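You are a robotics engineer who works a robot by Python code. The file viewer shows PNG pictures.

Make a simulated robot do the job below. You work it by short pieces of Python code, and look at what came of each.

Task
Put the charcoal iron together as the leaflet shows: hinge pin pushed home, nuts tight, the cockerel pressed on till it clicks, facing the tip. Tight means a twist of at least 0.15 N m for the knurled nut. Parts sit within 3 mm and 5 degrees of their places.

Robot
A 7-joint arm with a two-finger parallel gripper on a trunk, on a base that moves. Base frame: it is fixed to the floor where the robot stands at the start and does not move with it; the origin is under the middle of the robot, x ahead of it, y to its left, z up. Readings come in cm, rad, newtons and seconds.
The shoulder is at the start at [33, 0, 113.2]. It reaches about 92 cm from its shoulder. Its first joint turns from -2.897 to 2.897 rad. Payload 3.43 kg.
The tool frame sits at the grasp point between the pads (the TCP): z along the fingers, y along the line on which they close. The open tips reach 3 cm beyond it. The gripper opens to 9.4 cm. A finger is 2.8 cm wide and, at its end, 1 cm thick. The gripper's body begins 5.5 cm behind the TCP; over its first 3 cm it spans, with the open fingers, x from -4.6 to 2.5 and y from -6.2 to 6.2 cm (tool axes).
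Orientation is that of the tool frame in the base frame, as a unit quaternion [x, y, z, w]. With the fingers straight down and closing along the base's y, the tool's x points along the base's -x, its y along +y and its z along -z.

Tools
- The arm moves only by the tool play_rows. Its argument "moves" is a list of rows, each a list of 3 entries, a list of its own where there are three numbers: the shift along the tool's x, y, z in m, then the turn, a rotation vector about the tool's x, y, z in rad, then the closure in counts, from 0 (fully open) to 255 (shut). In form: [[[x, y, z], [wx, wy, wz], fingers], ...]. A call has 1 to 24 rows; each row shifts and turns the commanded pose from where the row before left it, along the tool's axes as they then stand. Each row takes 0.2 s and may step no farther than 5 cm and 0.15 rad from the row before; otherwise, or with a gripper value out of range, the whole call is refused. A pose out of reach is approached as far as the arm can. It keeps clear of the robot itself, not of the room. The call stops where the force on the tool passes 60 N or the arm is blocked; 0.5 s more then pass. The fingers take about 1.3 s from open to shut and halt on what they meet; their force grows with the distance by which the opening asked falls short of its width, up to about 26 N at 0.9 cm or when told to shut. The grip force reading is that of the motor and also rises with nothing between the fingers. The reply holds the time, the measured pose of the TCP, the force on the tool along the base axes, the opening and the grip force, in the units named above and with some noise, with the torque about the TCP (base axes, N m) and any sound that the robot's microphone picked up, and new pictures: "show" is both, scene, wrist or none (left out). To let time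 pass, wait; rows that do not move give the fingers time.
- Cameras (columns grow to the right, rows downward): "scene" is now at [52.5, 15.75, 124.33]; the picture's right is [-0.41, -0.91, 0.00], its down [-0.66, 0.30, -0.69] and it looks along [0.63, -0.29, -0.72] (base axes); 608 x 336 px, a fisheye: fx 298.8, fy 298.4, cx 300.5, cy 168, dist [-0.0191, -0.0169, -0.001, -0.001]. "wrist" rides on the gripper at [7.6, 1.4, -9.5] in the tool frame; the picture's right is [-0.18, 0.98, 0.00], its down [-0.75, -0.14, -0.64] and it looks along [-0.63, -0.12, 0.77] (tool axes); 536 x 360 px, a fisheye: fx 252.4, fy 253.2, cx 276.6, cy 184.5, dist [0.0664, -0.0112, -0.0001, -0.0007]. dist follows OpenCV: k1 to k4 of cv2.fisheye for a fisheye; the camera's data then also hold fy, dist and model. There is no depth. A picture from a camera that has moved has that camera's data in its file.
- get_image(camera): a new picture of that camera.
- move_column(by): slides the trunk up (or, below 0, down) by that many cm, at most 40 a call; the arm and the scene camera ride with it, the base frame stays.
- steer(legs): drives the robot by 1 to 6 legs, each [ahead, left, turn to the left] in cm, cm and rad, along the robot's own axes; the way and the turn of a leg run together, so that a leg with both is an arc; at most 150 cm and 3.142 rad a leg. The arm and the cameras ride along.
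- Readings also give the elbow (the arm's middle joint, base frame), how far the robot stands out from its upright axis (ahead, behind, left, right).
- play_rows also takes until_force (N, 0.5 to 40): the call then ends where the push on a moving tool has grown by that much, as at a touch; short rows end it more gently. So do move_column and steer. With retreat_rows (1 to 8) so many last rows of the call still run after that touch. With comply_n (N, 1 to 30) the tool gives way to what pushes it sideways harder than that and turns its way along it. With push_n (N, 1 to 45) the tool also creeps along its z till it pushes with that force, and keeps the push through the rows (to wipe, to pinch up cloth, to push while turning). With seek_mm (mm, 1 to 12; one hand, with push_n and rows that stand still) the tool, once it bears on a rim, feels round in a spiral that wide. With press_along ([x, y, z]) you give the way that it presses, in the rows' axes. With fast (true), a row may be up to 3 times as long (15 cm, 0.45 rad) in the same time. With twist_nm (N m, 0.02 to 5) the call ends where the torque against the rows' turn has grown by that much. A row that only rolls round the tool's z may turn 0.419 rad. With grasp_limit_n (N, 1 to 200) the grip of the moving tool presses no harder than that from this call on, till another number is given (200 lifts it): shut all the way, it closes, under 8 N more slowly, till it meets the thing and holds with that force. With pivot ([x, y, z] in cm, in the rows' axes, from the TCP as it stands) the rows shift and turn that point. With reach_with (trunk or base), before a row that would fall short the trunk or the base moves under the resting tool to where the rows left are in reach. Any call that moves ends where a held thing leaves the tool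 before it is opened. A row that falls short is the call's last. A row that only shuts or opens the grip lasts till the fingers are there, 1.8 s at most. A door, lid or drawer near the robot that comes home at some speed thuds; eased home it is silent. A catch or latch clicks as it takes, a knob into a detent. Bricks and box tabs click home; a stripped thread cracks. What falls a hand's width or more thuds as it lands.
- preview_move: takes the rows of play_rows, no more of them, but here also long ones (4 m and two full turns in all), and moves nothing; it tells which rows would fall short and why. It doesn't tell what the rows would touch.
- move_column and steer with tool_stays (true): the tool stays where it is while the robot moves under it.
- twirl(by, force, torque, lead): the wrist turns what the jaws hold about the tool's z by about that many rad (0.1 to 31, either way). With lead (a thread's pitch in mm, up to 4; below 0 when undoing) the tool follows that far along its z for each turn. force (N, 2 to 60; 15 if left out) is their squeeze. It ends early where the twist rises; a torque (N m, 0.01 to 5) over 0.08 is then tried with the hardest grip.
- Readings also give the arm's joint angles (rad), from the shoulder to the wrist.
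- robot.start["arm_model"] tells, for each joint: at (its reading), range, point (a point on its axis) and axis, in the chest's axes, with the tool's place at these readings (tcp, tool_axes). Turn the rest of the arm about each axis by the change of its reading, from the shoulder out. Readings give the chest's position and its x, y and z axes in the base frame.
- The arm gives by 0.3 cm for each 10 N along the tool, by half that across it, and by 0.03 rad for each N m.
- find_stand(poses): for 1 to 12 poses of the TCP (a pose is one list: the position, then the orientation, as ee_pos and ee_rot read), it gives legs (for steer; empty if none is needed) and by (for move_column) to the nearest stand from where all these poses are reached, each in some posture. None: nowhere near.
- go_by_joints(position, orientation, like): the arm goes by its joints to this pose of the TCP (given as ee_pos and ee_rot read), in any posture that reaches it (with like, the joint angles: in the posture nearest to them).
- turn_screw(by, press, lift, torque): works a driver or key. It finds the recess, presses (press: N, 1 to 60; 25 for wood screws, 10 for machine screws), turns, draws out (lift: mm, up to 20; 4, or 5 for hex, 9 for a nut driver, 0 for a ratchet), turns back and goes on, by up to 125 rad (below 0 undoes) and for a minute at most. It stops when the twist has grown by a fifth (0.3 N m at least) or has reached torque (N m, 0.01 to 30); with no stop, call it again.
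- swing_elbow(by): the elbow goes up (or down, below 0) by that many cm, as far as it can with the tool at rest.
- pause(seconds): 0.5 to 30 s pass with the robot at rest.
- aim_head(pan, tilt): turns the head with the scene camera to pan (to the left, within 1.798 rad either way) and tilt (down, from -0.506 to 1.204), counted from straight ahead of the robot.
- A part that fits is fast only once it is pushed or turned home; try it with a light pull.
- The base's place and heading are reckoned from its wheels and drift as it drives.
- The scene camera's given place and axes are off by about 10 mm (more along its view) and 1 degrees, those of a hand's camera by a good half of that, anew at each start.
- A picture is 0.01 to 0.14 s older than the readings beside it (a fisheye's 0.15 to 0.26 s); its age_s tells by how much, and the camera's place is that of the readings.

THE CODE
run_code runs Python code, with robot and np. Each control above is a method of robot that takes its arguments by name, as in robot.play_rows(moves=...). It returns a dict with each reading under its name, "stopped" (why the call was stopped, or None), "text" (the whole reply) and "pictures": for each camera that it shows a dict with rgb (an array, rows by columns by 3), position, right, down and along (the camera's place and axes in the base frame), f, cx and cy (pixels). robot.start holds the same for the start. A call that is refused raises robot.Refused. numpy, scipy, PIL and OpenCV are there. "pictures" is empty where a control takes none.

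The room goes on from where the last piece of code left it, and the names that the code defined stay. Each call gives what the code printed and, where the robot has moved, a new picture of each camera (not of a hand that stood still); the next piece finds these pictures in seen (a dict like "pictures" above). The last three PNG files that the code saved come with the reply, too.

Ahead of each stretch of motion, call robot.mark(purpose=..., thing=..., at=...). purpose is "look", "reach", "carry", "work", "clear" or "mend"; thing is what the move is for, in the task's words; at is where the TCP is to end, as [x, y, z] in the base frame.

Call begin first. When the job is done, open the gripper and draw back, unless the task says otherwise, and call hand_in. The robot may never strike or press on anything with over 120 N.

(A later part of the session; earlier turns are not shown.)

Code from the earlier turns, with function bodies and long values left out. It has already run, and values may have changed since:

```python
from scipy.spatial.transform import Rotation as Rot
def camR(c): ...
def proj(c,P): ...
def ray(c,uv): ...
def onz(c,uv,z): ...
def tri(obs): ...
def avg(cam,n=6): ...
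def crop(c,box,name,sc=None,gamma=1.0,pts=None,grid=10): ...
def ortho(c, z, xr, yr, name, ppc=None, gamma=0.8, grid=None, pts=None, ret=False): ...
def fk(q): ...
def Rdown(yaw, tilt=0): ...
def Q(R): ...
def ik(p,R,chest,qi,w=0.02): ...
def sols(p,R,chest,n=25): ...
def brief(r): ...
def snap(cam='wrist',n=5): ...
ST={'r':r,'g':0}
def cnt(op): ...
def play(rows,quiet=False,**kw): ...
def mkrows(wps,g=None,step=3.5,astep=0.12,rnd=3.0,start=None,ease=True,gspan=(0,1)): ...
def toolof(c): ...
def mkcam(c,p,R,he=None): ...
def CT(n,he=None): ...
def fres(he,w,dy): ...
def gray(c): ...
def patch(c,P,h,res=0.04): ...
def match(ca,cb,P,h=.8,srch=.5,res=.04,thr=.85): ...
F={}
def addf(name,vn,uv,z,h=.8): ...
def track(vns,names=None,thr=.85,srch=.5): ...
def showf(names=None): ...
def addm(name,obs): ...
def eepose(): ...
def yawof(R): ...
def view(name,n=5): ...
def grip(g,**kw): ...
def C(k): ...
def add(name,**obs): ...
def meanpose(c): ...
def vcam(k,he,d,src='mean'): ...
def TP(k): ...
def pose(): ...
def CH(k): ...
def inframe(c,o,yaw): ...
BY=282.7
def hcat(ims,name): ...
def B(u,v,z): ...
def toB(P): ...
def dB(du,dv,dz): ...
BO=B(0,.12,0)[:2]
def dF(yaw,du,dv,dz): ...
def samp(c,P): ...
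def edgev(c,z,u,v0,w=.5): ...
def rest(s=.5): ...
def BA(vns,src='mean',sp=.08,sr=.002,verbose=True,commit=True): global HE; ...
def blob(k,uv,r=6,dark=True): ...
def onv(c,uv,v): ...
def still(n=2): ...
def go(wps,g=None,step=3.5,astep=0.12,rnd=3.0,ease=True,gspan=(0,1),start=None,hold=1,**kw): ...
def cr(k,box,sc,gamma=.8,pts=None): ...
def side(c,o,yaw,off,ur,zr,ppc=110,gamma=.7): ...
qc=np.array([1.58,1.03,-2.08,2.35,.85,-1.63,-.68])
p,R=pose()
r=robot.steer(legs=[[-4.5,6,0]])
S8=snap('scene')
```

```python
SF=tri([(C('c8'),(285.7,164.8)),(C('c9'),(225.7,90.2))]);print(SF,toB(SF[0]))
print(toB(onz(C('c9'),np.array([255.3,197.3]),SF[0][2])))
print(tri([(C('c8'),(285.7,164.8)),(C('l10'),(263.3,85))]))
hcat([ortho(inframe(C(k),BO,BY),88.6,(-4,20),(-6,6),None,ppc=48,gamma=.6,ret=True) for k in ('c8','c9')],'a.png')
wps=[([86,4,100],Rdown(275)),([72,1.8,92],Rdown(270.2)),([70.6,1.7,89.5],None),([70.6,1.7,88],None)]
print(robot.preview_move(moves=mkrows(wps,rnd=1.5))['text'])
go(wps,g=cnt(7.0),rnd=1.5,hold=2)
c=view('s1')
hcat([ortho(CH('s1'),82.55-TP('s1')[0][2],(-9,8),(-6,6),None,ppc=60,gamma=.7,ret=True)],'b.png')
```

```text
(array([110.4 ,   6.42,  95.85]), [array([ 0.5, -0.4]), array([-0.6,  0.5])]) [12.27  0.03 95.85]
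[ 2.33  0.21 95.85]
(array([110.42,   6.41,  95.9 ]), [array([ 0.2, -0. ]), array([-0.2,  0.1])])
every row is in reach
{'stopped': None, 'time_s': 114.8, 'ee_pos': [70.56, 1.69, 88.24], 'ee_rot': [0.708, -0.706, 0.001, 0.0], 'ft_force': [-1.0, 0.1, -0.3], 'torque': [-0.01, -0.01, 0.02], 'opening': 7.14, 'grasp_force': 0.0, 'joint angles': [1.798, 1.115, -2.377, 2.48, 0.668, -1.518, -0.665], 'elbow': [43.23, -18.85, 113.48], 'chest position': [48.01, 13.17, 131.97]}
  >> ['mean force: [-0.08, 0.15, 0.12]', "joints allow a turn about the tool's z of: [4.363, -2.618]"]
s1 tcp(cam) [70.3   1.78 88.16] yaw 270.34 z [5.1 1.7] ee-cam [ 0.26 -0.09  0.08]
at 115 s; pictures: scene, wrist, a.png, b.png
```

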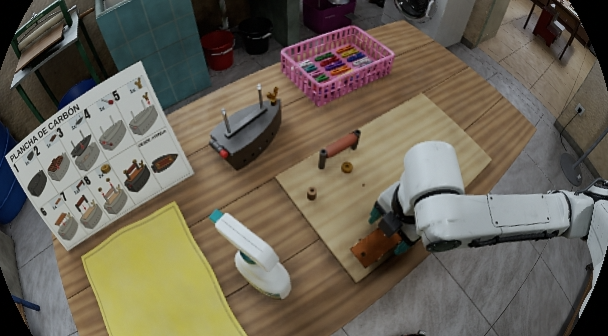

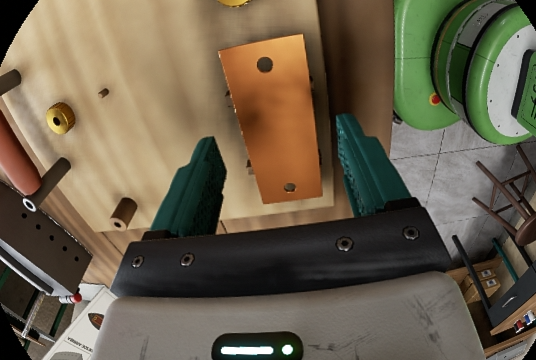

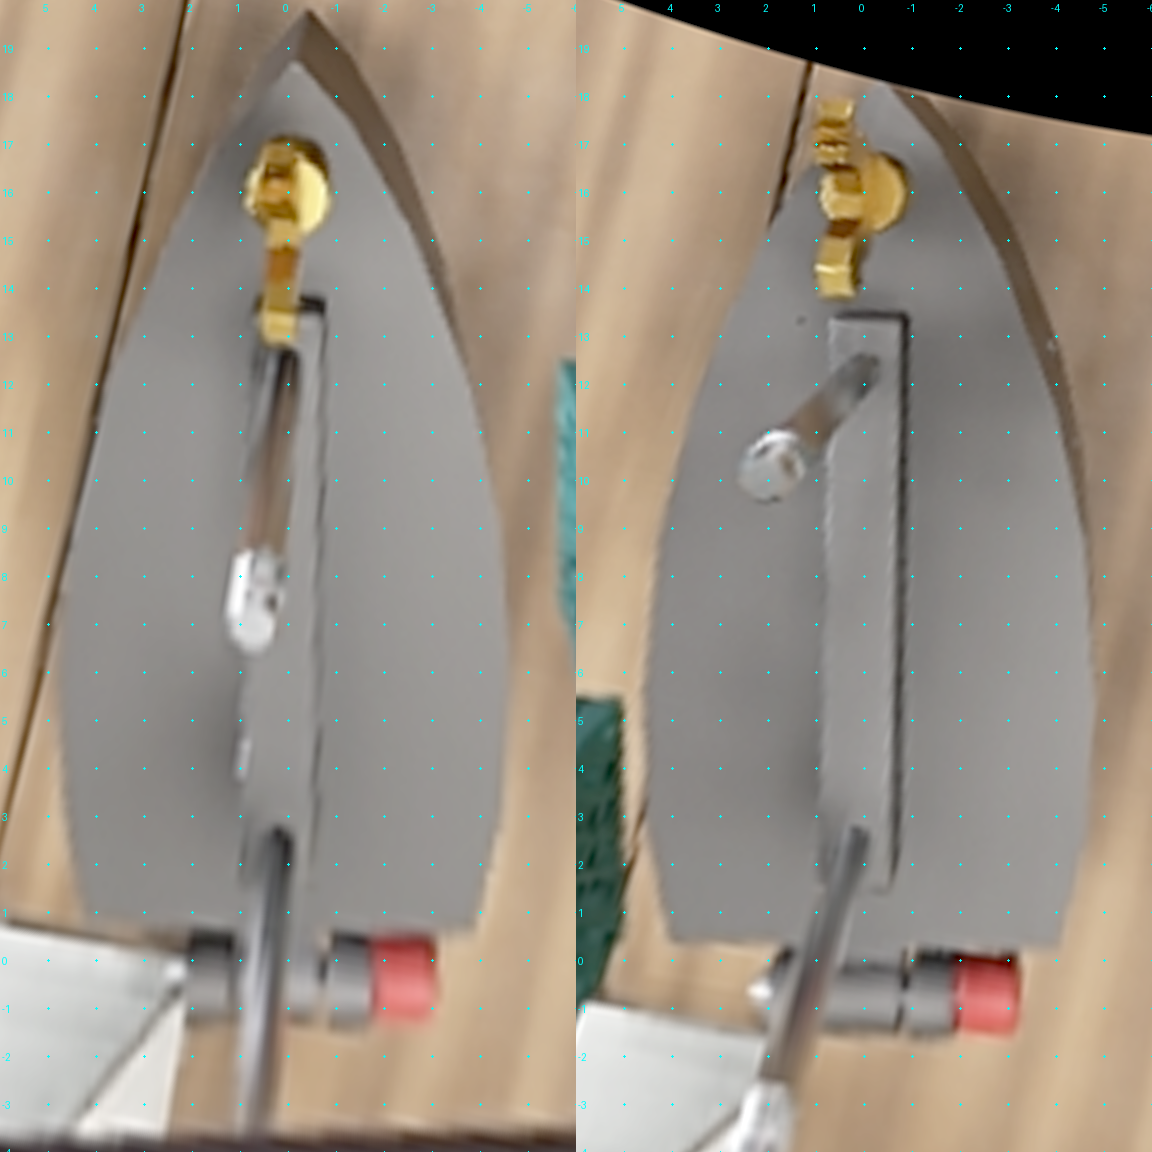

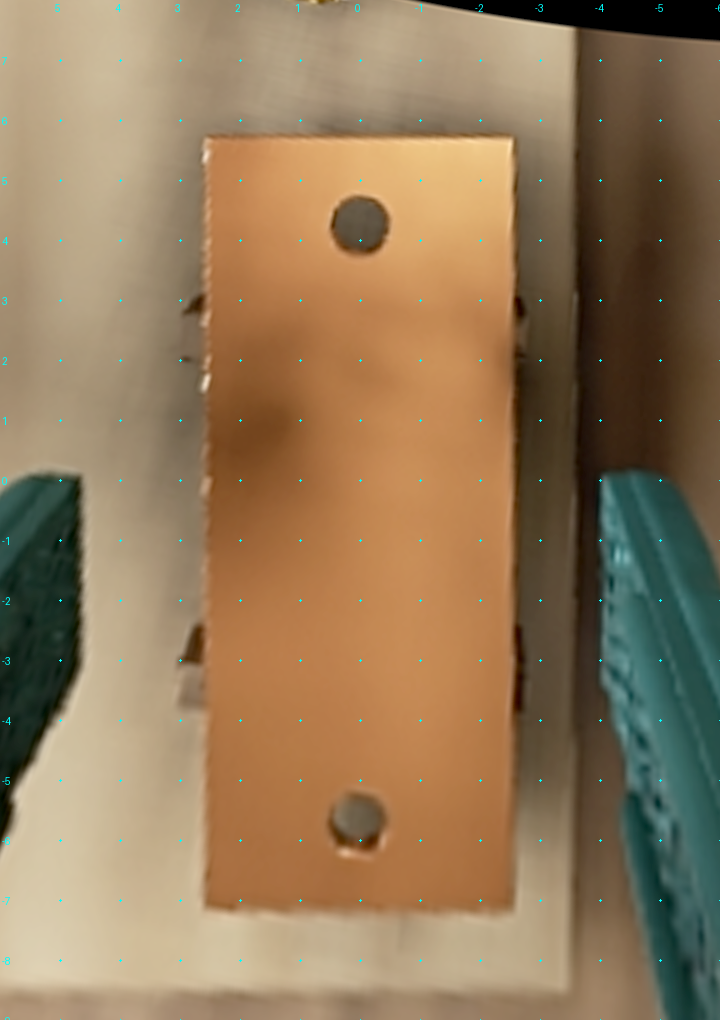

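```python
fs=B(12.27,0.0,0);BY=281.7;BO=(fs-dF(BY,12.27,0,0))[:2]
p,R=pose()
go([([p[0],p[1],84.8],None)],step=1.2,hold=0)
grip(255)
c=view('s2');zs=82.55-TP('s2')[0][2];print(zs)
robot.mark(purpose='carry',thing='heat shield',at=B(8,0,91).tolist())
p,R=pose()
go([(p+[0,0,5],None),([78,3,96],Rdown(272)),(B(8,-10,101.5),Rdown(BY)),(B(8,0,101.5),None),(B(8,0,100),None)],step=3,rnd=1.8,hold=2)
c=view('s3');print(toB(TP('s3')[0]),yawof(TP('s3')[1]))
hcat([ortho(CH(k),zs,(-8,7),(-4,4),None,ppc=75,gamma=.7,ret=True) for k in ('s2','s3')],'b.png')
```

```text
{'stopped': None, 'time_s': 116.2, 'ee_pos': [70.5, 1.95, 84.66], 'ee_rot': [0.708, -0.706, 0.001, 0.0], 'ft_force': [0.2, 0.4, 0.9], 'torque': [0.02, 0.0, 0.0], 'opening': 7.14, 'grasp_force': 0.0, 'joint angles': [1.794, 1.08, -2.443, 2.395, 0.606, -1.456, -0.677], 'elbow': [43.59, -17.79, 112.13], 'chest position': [48.01, 13.17, 131.97]}
  >> ["joints allow a turn about the tool's z of: [4.363, -2.618]"]
{'stopped': None, 'time_s': 117.6, 'ee_pos': [70.52, 1.95, 84.7], 'ee_rot': [0.708, -0.706, 0.001, 0.0], 'ft_force': [0.4, 0.8, 1.3], 'torque': [0.0, -0.01, -0.03], 'opening': 5.14, 'grasp_force': 26.0, 'joint angles': [1.801, 1.075, -2.438, 2.396, 0.607, -1.463, -0.684], 'elbow': [43.52, -18.21, 111.99], 'chest position': [48.01, 13.17, 131.9]}
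  >> ['mean force: [0.04, -0.04, 0.4]', "joints allow a turn about the tool's z of: [4.363, -2.618]"]
s2 tcp(cam) [70.49  1.89 84.69] yaw 270.22 z [1.5 1. ] ee-cam [0.03 0.06 0.01]
-2.14487768969542
{'stopped': None, 'time_s': 121.7, 'ee_pos': [109.8, 10.39, 99.98], 'ee_rot': [0.774, -0.634, 0.002, 0.002], 'ft_force': [-0.4, 0.5, -1.9], 'torque': [-0.01, 0.0, 0.01], 'opening': 5.14, 'grasp_force': 26.2, 'joint angles': [0.635, 1.271, -1.504, 1.398, 1.258, -1.585, -1.016], 'elbow': [78.97, -4.98, 121.15], 'chest position': [48.03, 13.17, 131.94]}
  >> ['mean force: [-0.81, -0.23, -1.97]', "joints allow a turn about the tool's z of: [4.363, -1.92]"]
s3 tcp(cam) [109.74  10.34 100.02] yaw 281.43 z [ 2.9 -6.7] ee-cam [ 0.06  0.05 -0.04]
[  8.27   0.21 100.  ] 281.3925351394749
at 122 s; pictures: scene, wrist, b.png
```

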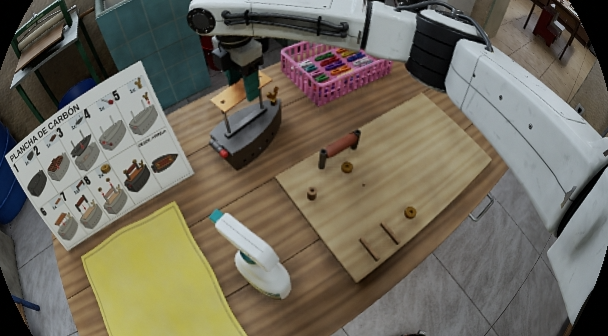

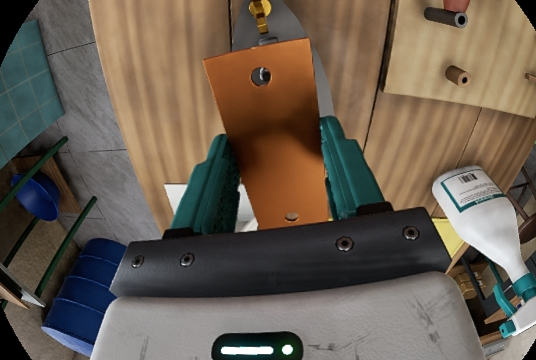

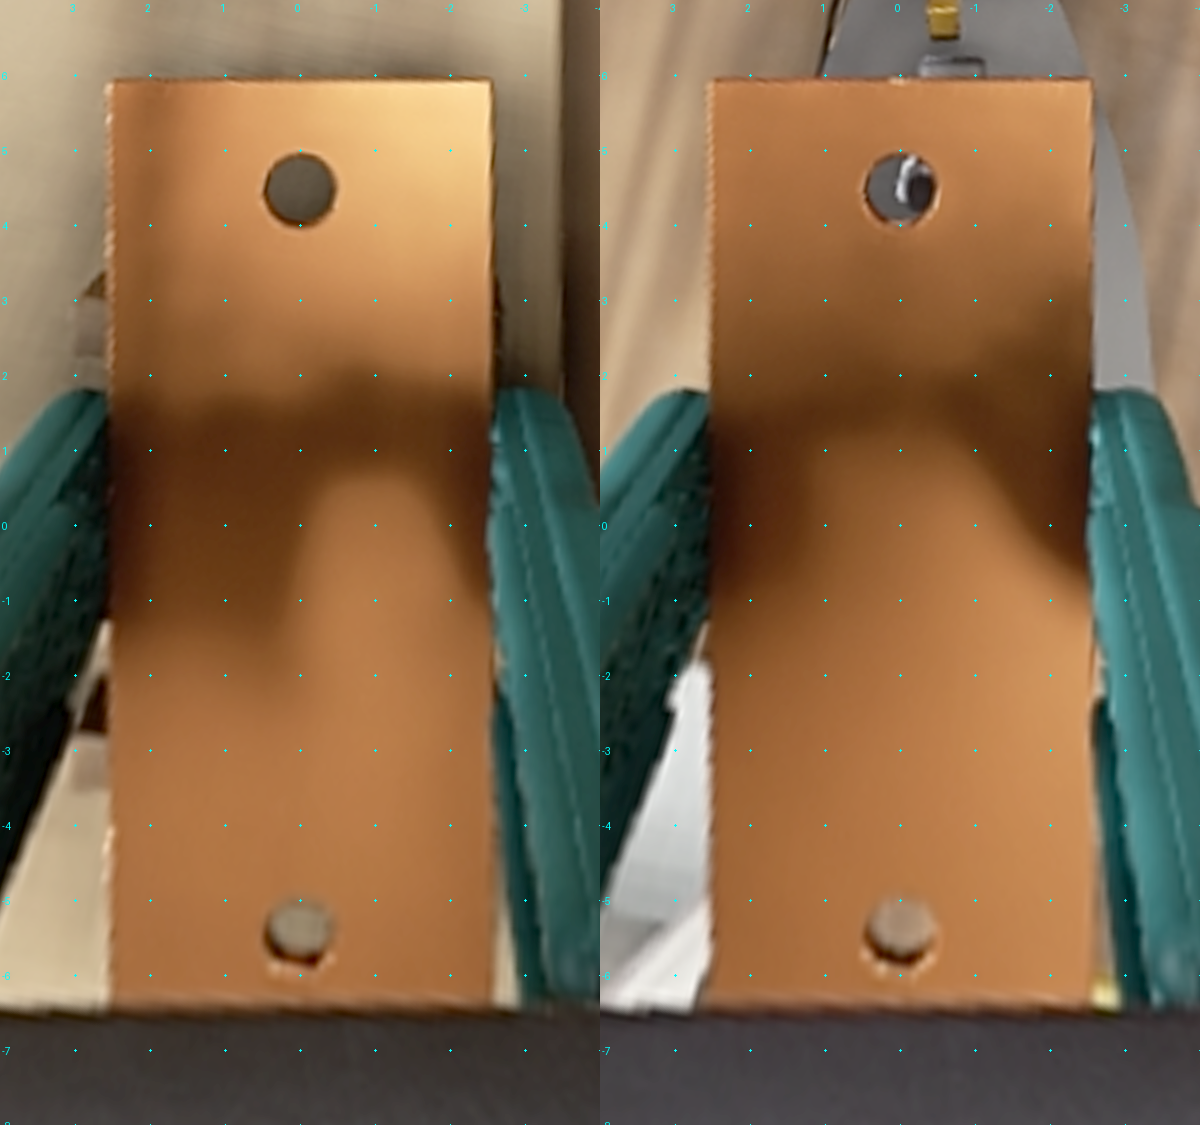

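```python
p,R=pose()
go([(p+dB(-.5,-.05,-.6),Rdown(BY)),(p+dB(-.5,-.05,-1.25),None)],step=.45,rnd=.1,ease=False,hold=2)
c=view('s4');print(toB(TP('s4')[0]),yawof(TP('s4')[1]))
def holes(k,z,us): hcat([ortho(CH(k),z,(u-1.2,u+1.2),(-1.2,1.2),None,ppc=250,gamma=.7,ret=True,grid=.2) for u in us],'b.png')
holes('s4',zs,(4.47,-5.5))
```

```text
{'stopped': None, 'time_s': 123.0, 'ee_pos': [109.44, 10.67, 98.63], 'ee_rot': [0.776, -0.63, -0.003, -0.002], 'ft_force': [0.2, 0.4, -1.8], 'torque': [-0.05, -0.01, 0.01], 'opening': 5.14, 'grasp_force': 26.1, 'joint angles': [0.637, 1.264, -1.529, 1.395, 1.267, -1.553, -1.019], 'elbow': [78.76, -4.72, 120.94], 'chest position': [48.04, 13.17, 131.9]}
  >> ['mean force: [-0.24, 0.12, -1.74]', "joints allow a turn about the tool's z of: [4.887, -1.92]"]
s4 tcp(cam) [109.5   10.86  98.6 ] yaw 281.94 z [-1.1  7.2] ee-cam [-0.06 -0.19  0.03]
[ 7.82 -0.   98.61] 281.89614305637883
at 123 s; pictures: scene, wrist, b.png
```

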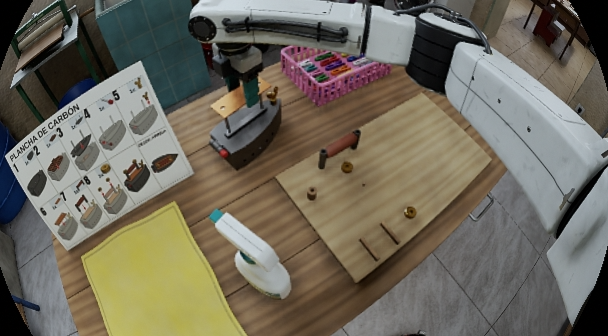

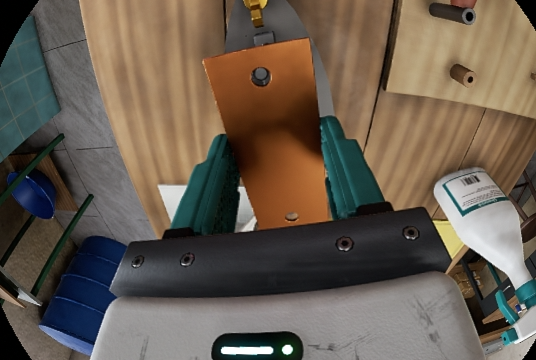

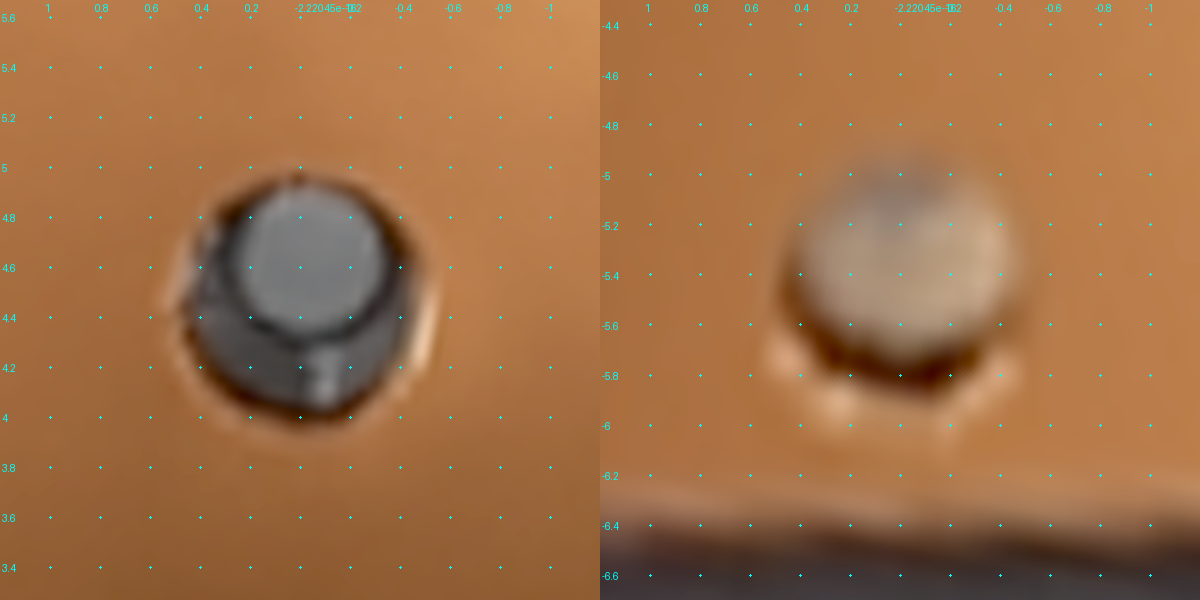

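```python
p,R=pose()
go([(p+dB(0,0,-1.0),None)],step=.17,rnd=.01,ease=False,until_force=2.5,hold=2)
c=view('s5');print(toB(TP('s5')[0]),yawof(TP('s5')[1]))
holes('s5',zs,(4.47,-5.5))
```

```text
{'stopped': None, 'time_s': 124.8, 'ee_pos': [109.61, 10.95, 97.68], 'ee_rot': [0.776, -0.631, -0.004, -0.001], 'ft_force': [-0.9, -0.3, -2.6], 'torque': [-0.02, 0.03, -0.07], 'opening': 5.14, 'grasp_force': 26.0, 'joint angles': [0.628, 1.248, -1.534, 1.374, 1.253, -1.539, -1.026], 'elbow': [78.7, -4.14, 120.01], 'chest position': [48.04, 13.17, 131.9]}
  >> ['mean force: [-0.45, -0.53, -1.49]', "joints allow a turn about the tool's z of: [4.887, -1.92]"]
s5 tcp(cam) [109.54  10.86  97.5 ] yaw 281.93 z [-3.7  7.3] ee-cam [0.07 0.09 0.18]
[ 7.7   0.13 97.59] 281.84735023812664
at 125 s; pictures: scene, wrist, b.png
```

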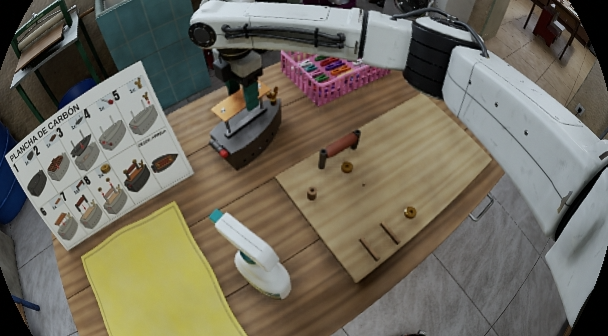

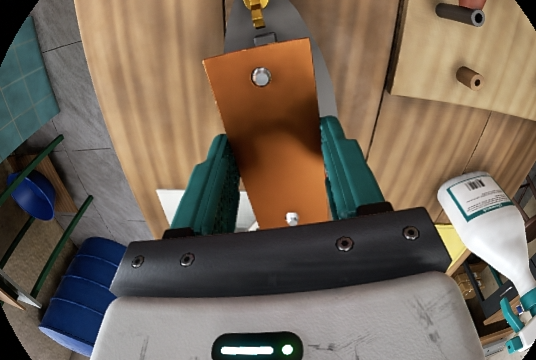

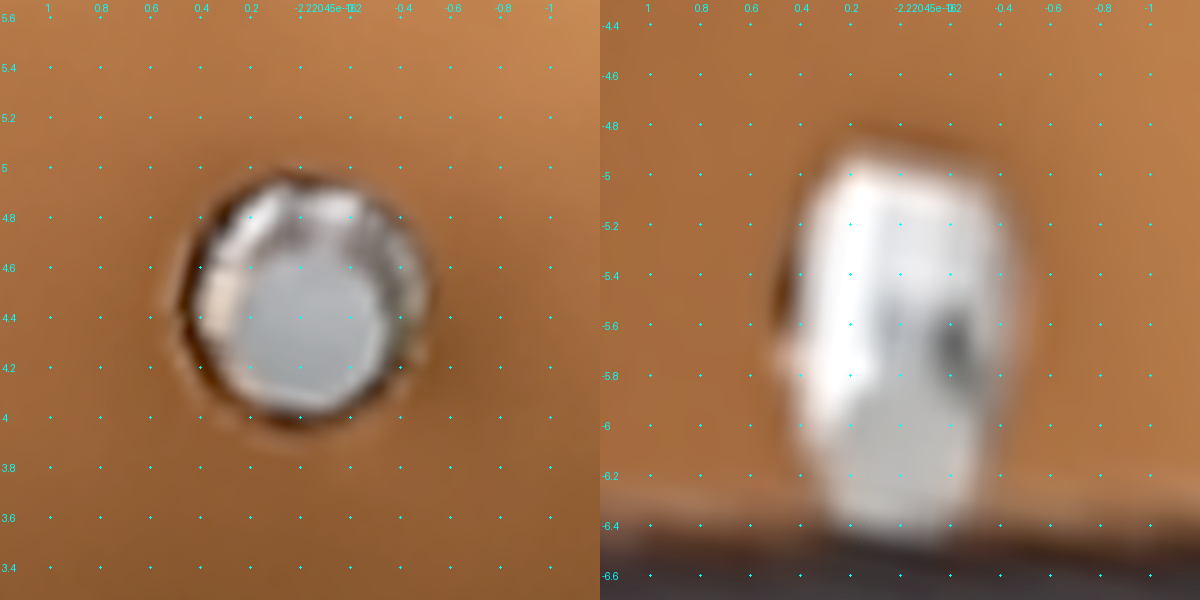

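```python
p,R=pose()
r=go([(p+dB(0,-.06,-1.0),None),(p+dB(0,-.06,-6.0),None)],step=.5,rnd=.01,until_force=5,hold=0)
if not r['stopped']:
    p,R=pose();r=go([(p+dB(0,0,-1.1),None)],step=.15,rnd=.01,ease=False,until_force=4,hold=1)
c=view('s6');print(toB(TP('s6')[0]),yawof(TP('s6')[1]))
S9=snap('scene');crop(S9,(190,70,310,185),'c.png',sc=8,gamma=.6)
```

```text
{'stopped': None, 'time_s': 128.0, 'ee_pos': [109.48, 10.82, 91.78], 'ee_rot': [0.776, -0.63, -0.003, -0.002], 'ft_force': [0.5, -0.9, -1.6], 'torque': [0.02, 0.03, 0.02], 'opening': 5.14, 'grasp_force': 26.4, 'joint angles': [0.599, 1.168, -1.571, 1.276, 1.189, -1.454, -1.073], 'elbow': [78.36, -2.7, 117.41], 'chest position': [48.04, 13.18, 131.9]}
  >> ["joints allow a turn about the tool's z of: [4.363, -1.92]"]
{'stopped': "stopped in row 6: the force on the tool changed by as much as was asked; the commanded pose now lies on the row's line, as far along as the tool got", 'time_s': 129.8, 'ee_pos': [109.48, 11.05, 91.06], 'ee_rot': [0.776, -0.631, -0.002, -0.002], 'ft_force': [0.6, -0.4, -1.1], 'torque': [-0.04, -0.01, -0.05], 'opening': 5.14, 'grasp_force': 26.2, 'joint angles': [0.593, 1.157, -1.574, 1.265, 1.18, -1.445, -1.075], 'elbow': [78.46, -2.56, 117.16], 'chest position': [48.03, 13.17, 131.9]}
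  >> ["joints allow a turn about the tool's z of: [4.363, -1.92]", "stopped in row 6: the force on the tool changed by as much as was asked; the commanded pose now lies on the row's line, as far along as the tool got"]
s6 tcp(cam) [109.4   11.06  90.97] yaw 281.88 z [-3.6  6.8] ee-cam [ 0.08 -0.01  0.09]
[ 7.53  0.03 91.02] 281.82535192058083
at 130 s; pictures: scene, wrist, c.png
```

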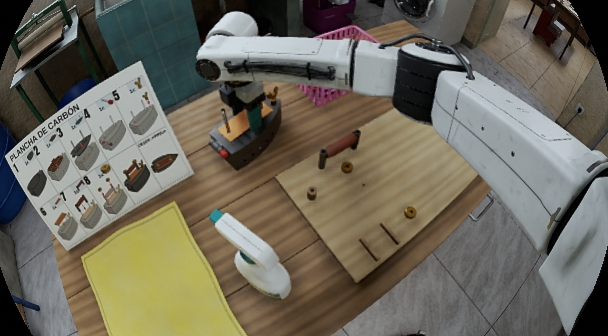

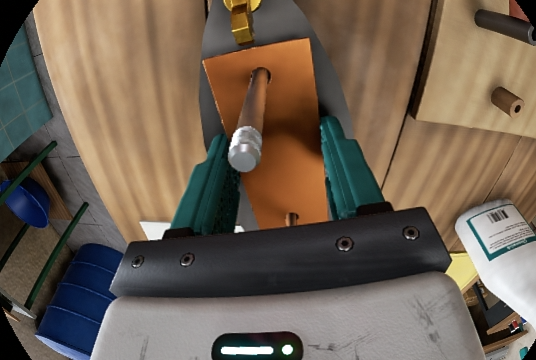

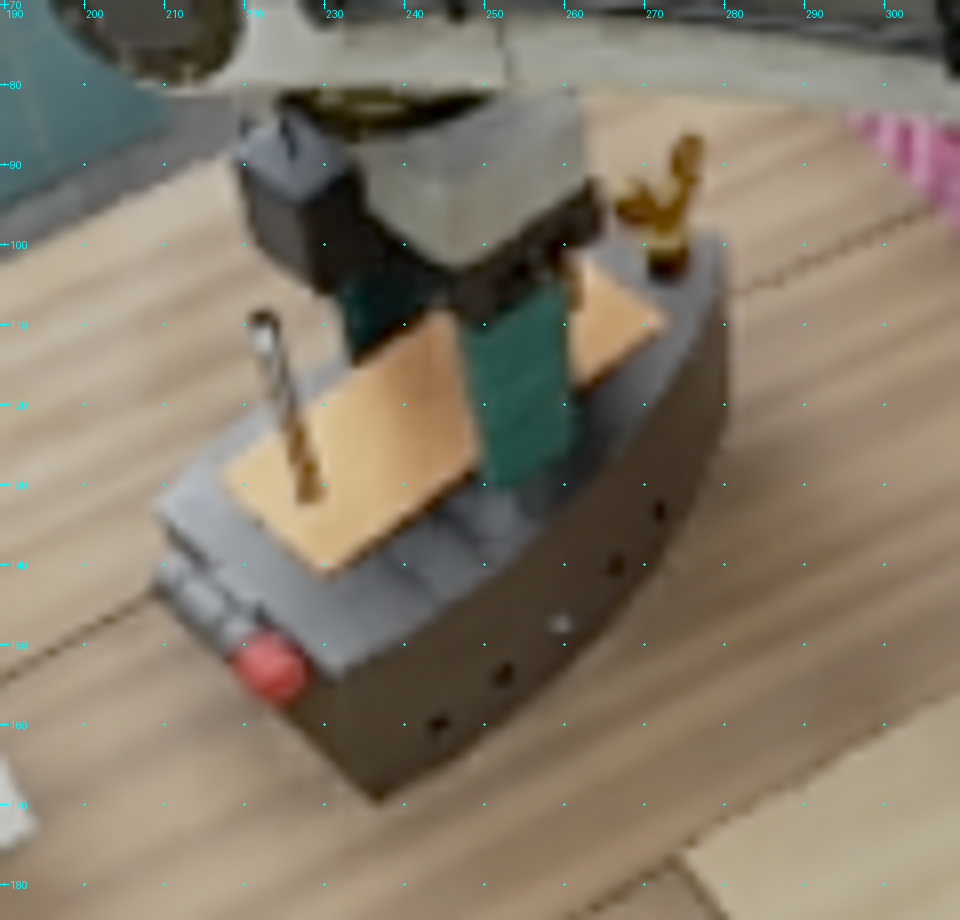

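```python
robot.mark(purpose='clear',thing='heat shield',at=B(7.7,0,101).tolist())
grip(cnt(6.6))
p,R=pose()
go([(p+dB(.15,0,9.8),None)],step=3,hold=0)
robot.mark(purpose='reach',thing='handle',at=[92.75,-3.7,87.4])
go([([101,4,101],Rdown(276)),([92.75,-3.65,96],Rdown(270)),([92.75,-3.65,91.5],None)],g=cnt(5.0),step=3,rnd=1.8,hold=2)
c=view('h1')
hcat([ortho(CH('h1'),z-TP('h1')[0][2],(-8,8),(-4,4),None,ppc=70,gamma=.7,ret=True) for z in (87.2,85.8)],'b.png')
hcat([side(C(k),[92.78,-3.7],270,0,(-7,7),(80,89),ppc=55) for k in ('c3','S0')],'a.png')
```

```text
{'stopped': None, 'time_s': 130.9, 'ee_pos': [109.55, 11.01, 91.06], 'ee_rot': [0.776, -0.631, -0.002, -0.002], 'ft_force': [0.3, 0.2, 0.4], 'torque': [0.0, -0.01, -0.02], 'opening': 6.56, 'grasp_force': 0.1, 'joint angles': [0.592, 1.157, -1.573, 1.264, 1.18, -1.445, -1.075], 'elbow': [78.36, -2.5, 117.07], 'chest position': [48.03, 13.17, 131.9]}
  >> ['mean force: [0.2, -0.37, -0.06]', "joints allow a turn about the tool's z of: [4.363, -1.92]"]
{'stopped': None, 'time_s': 132.3, 'ee_pos': [109.39, 10.84, 100.87], 'ee_rot': [0.776, -0.631, -0.002, -0.002], 'ft_force': [0.1, 0.7, 0.1], 'torque': [0.0, -0.04, -0.02], 'opening': 6.56, 'grasp_force': 0.1, 'joint angles': [0.642, 1.276, -1.491, 1.422, 1.272, -1.6, -1.007], 'elbow': [78.54, -5.03, 121.26], 'chest position': [48.02, 13.17, 131.89]}
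  >> ["joints allow a turn about the tool's z of: [4.363, -1.92]"]
{'stopped': None, 'time_s': 134.9, 'ee_pos': [92.77, -3.76, 91.48], 'ee_rot': [-0.706, 0.708, -0.001, 0.0], 'ft_force': [0.6, -0.1, 0.7], 'torque': [0.03, -0.01, -0.04], 'opening': 5.04, 'grasp_force': 0.0, 'joint angles': [1.278, 1.075, -1.751, 1.899, 1.047, -1.576, -0.899], 'elbow': [60.76, -16.38, 113.73], 'chest position': [47.95, 13.13, 131.82]}
  >> ['mean force: [0.33, 0.13, -0.13]', "joints allow a turn about the tool's z of: [4.189, -2.269]"]
h1 tcp(cam) [92.75 -3.76 91.51] yaw 270.01 z [-1.2 -0.7] ee-cam [ 0.02 -0.   -0.03]
at 135 s; pictures: scene, wrist, b.png, a.png
```

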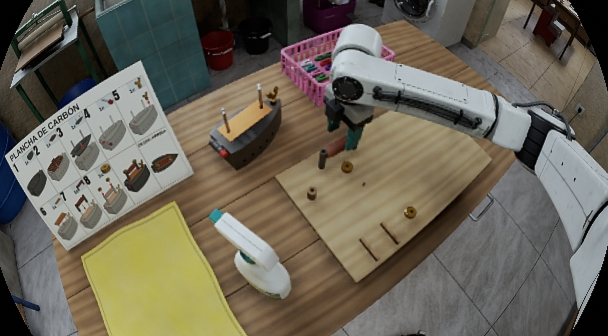

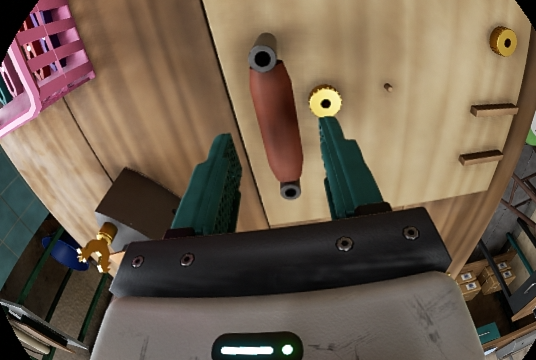

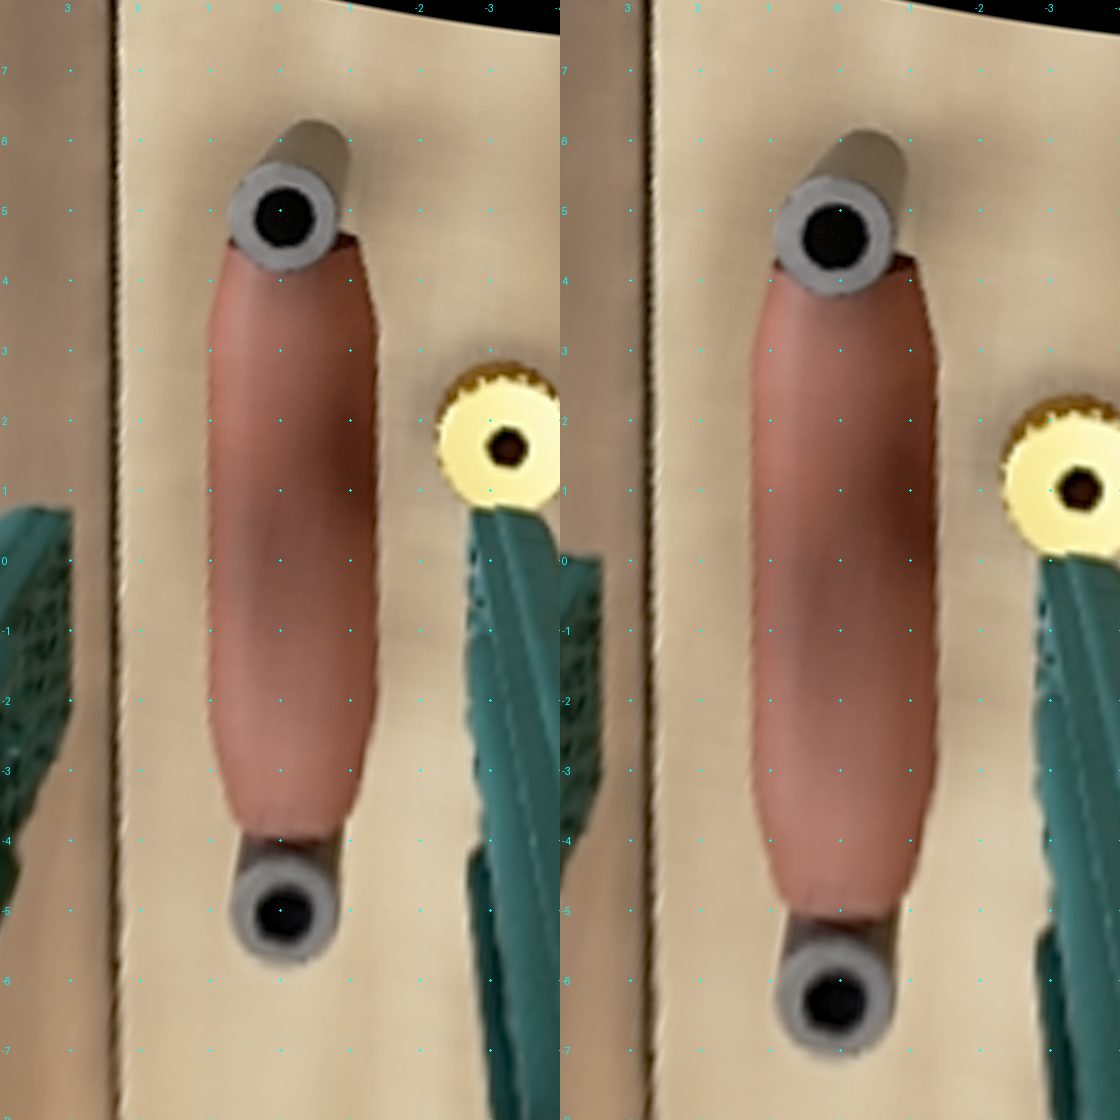

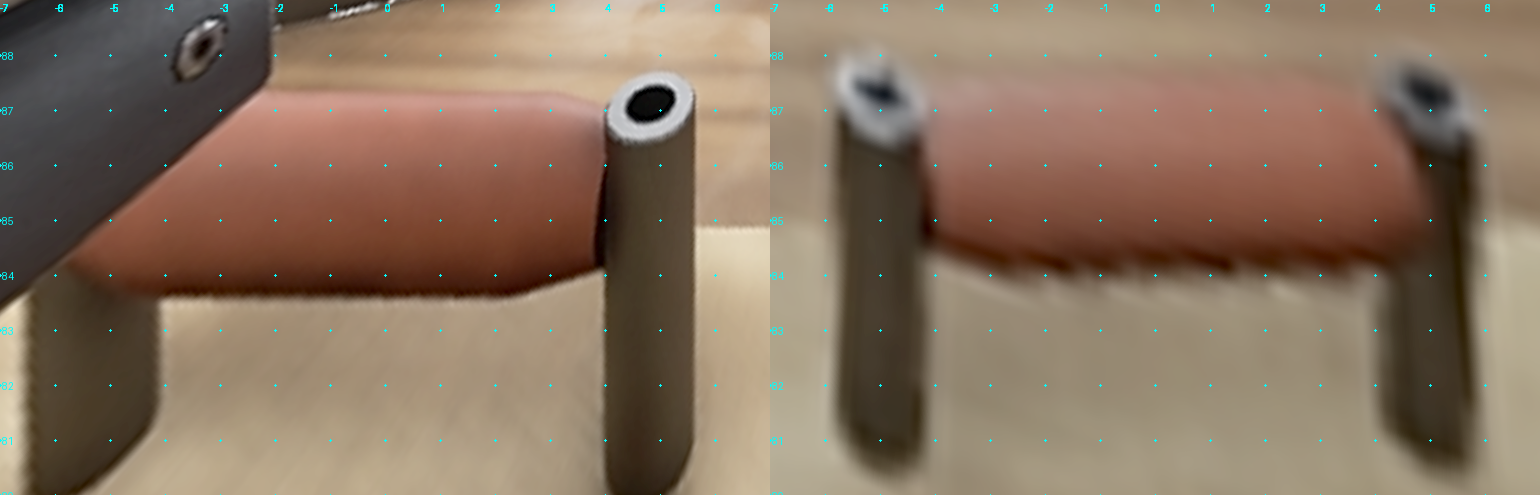

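```python
p,R=pose();t=p+dF(270,-.05,-.05,0)
go([([t[0],t[1],87.45],None)],step=1.3,hold=1)
c=view('h2')
grip(255)
c=view('h3');zh=87.2-TP('h3')[0][2];print(zh)
robot.mark(purpose='carry',thing='handle',at=B(7.27,0,95.3).tolist())
p,R=pose()
go([(p+[0,0,6],None),(B(9,-7,105),Rdown(BY)),(B(7.27,0,105.2),None),(B(7.27,0,104),None)],step=2.5,rnd=1.5,hold=2)
c=view('h4');print(toB(TP('h4')[0]),yawof(TP('h4')[1]))
hcat([ortho(CH(k),zh,(-6,7),(-3,3),None,ppc=85,gamma=.7,ret=True) for k in ('h2','h3','h4')],'b.png')
S9=snap('scene');crop(S9,(190,50,310,165),'c.png',sc=8,gamma=.6)
```

```text
{'stopped': None, 'time_s': 136.4, 'ee_pos': [92.8, -3.68, 87.43], 'ee_rot': [-0.706, 0.708, -0.001, 0.0], 'ft_force': [1.1, -0.4, -0.5], 'torque': [0.0, -0.02, -0.02], 'opening': 5.04, 'grasp_force': 0.1, 'joint angles': [1.272, 1.025, -1.799, 1.826, 0.986, -1.513, -0.93], 'elbow': [60.76, -15.59, 111.71], 'chest position': [47.96, 13.14, 131.82]}
  >> ["joints allow a turn about the tool's z of: [4.538, -2.269]"]
h2 tcp(cam) [92.79 -3.59 87.58] yaw 270.10 z [2.5 2. ] ee-cam [ 0.01 -0.09 -0.15]
{'stopped': None, 'time_s': 137.6, 'ee_pos': [92.83, -3.69, 87.43], 'ee_rot': [-0.706, 0.708, 0.001, 0.0], 'ft_force': [-0.1, -1.1, 0.1], 'torque': [-0.06, 0.01, -0.01], 'opening': 2.62, 'grasp_force': 26.0, 'joint angles': [1.271, 1.025, -1.799, 1.824, 0.988, -1.513, -0.93], 'elbow': [60.93, -15.34, 112.0], 'chest position': [47.96, 13.14, 131.82]}
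  >> ['mean force: [0.04, 0.14, -0.19]', "joints allow a turn about the tool's z of: [4.538, -2.269]"]
h3 tcp(cam) [92.83 -3.61 87.59] yaw 270.08 z [1.8 2.3] ee-cam [ 0.   -0.08 -0.16]
-0.30996745188564034
{'stopped': None, 'time_s': 141.1, 'ee_pos': [109.46, 11.62, 103.96], 'ee_rot': [0.776, -0.631, 0.001, -0.001], 'ft_force': [-0.4, -0.6, -1.7], 'torque': [-0.01, 0.02, 0.03], 'opening': 2.62, 'grasp_force': 26.5, 'joint angles': [0.635, 1.307, -1.45, 1.457, 1.292, -1.656, -0.979], 'elbow': [79.15, -4.82, 122.24], 'chest position': [47.96, 13.14, 131.85]}
  >> ['mean force: [0.61, 0.15, -1.59]', "joints allow a turn about the tool's z of: [4.189, -1.92]"]
h4 tcp(cam) [109.32  11.47 104.08] yaw 281.97 z [ 1.4 -1.5] ee-cam [ 0.14  0.15 -0.12]
[  7.04   0.08 104.02] 281.8695778429495
at 141 s; pictures: scene, wrist, b.png, c.png
```

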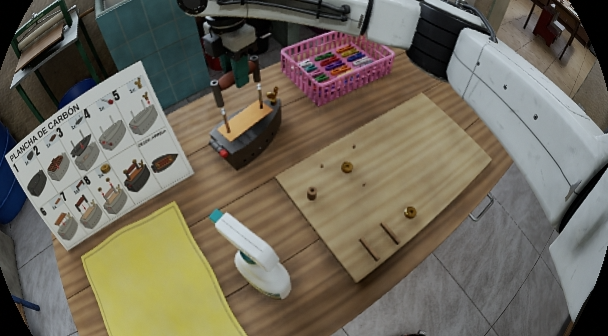

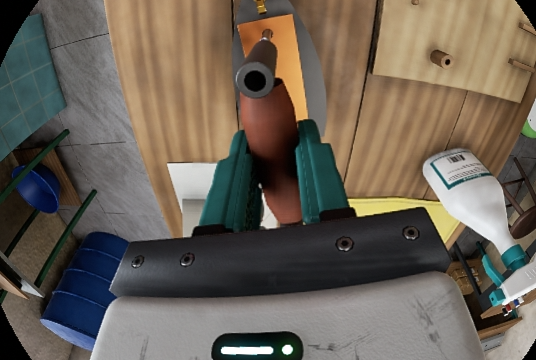

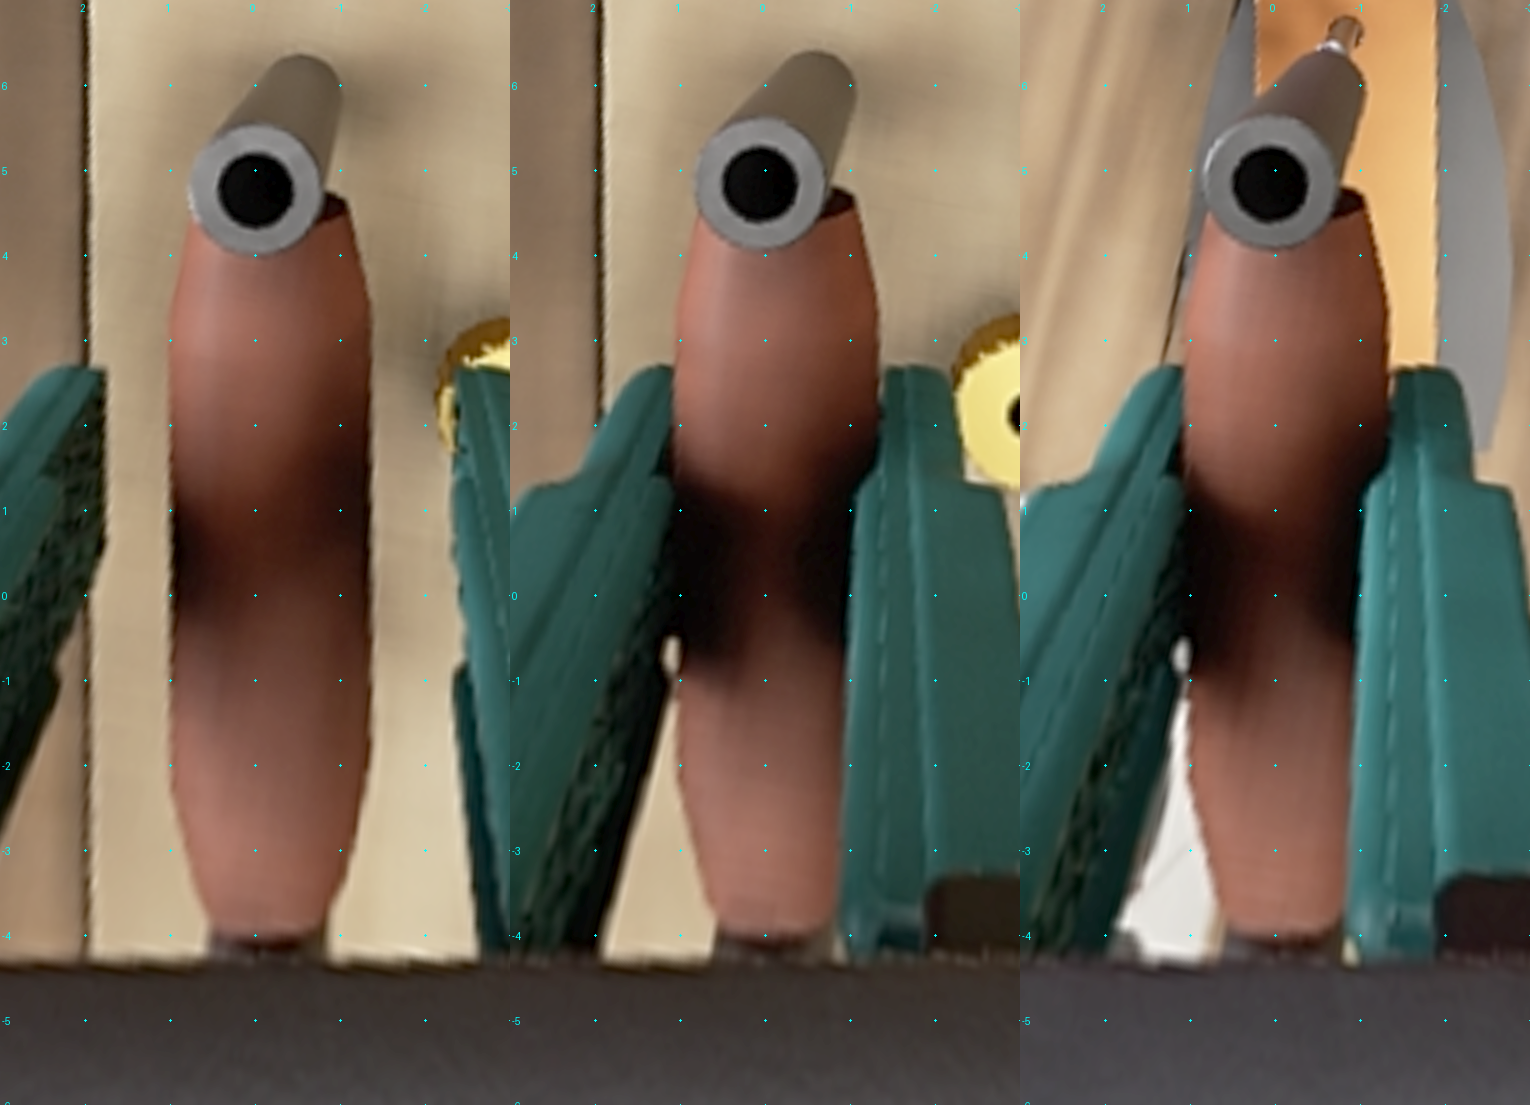

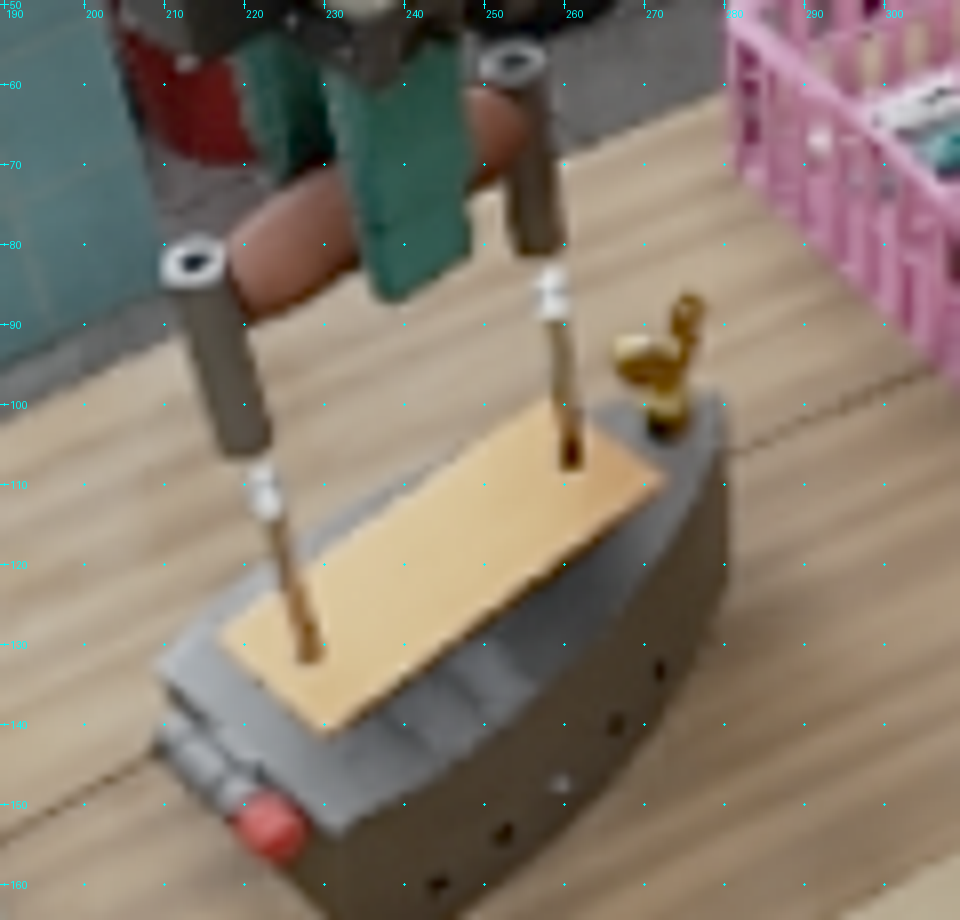

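```python
def hv(k):
    z=TP(k)[0][2];cc=inframe(C(k),BO,BY)
    hcat([ortho(cc,zz,(10,15),(-3,3),None,ppc=100,gamma=.7,ret=True,grid=.5,pts=[(12.27+rr*np.cos(a),rr*np.sin(a)) for a in np.arange(12)*np.pi/6]) for zz,rr in ((z+zh,.8),(z+zh-6.2,.8),(88.87,.33))],'b.png')
hv('h4')
```

```text
at 141 s; pictures: b.png
```

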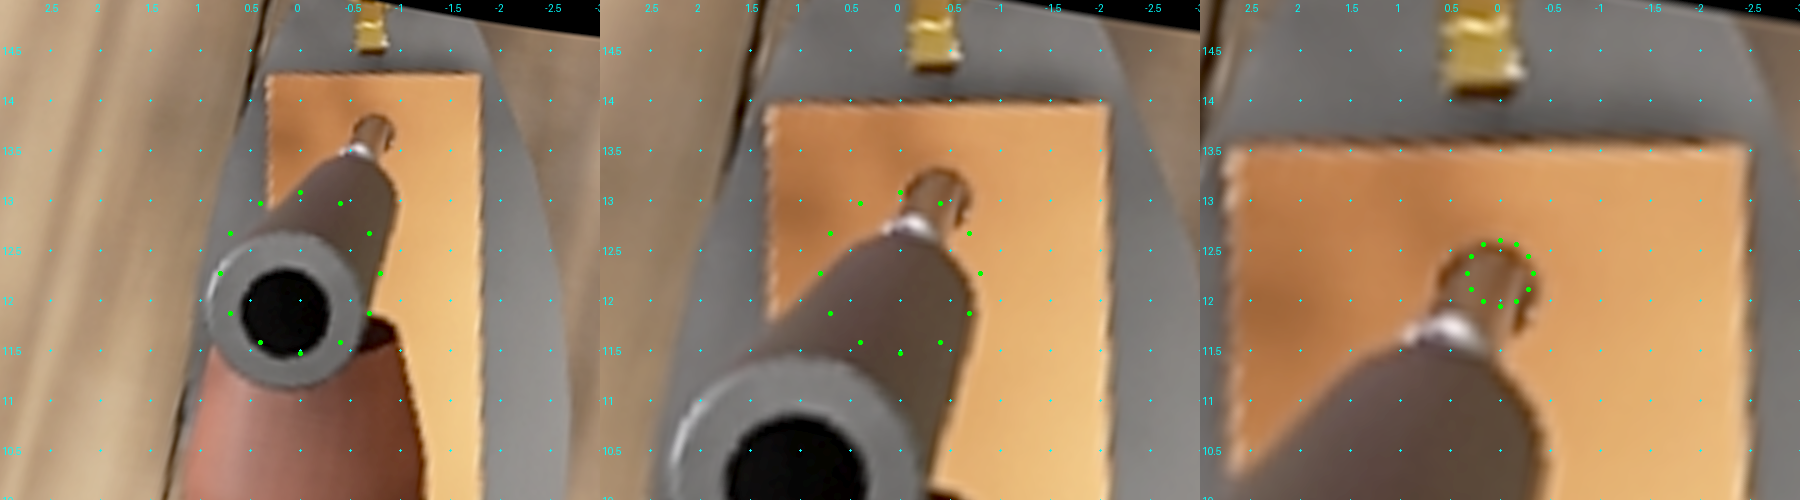

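```python
p,R=pose();R2=Rot.from_rotvec(dB(1,0,0)*.017).as_matrix()@R
go([(p+dB(.27,-.03,-.5),R2),(p+dB(.27,-.03,-1.2),None)],step=.4,rnd=.1,ease=False,hold=2)
c=view('h5');print(toB(TP('h5')[0]),yawof(TP('h5')[1]));hv('h5')
S9=snap('scene');crop(S9,(200,50,290,140),'c.png',sc=10,gamma=.6)
```

```text
{'stopped': None, 'time_s': 142.4, 'ee_pos': [109.34, 11.09, 102.62], 'ee_rot': [0.776, -0.63, 0.005, -0.005], 'ft_force': [0.3, -0.6, -2.2], 'torque': [0.0, -0.03, 0.02], 'opening': 2.62, 'grasp_force': 25.8, 'joint angles': [0.648, 1.286, -1.463, 1.461, 1.265, -1.632, -0.986], 'elbow': [78.73, -5.07, 122.05], 'chest position': [47.97, 13.14, 131.85]}
  >> ['mean force: [-0.47, 0.09, -1.66]', "joints allow a turn about the tool's z of: [4.189, -1.92]"]
h5 tcp(cam) [109.3   11.17 102.57] yaw 281.85 z [15.3  2.1] ee-cam [ 0.04 -0.08  0.05]
[  7.43  -0.07 102.6 ] 281.85491434783575
at 142 s; pictures: scene, wrist, b.png, c.png
```

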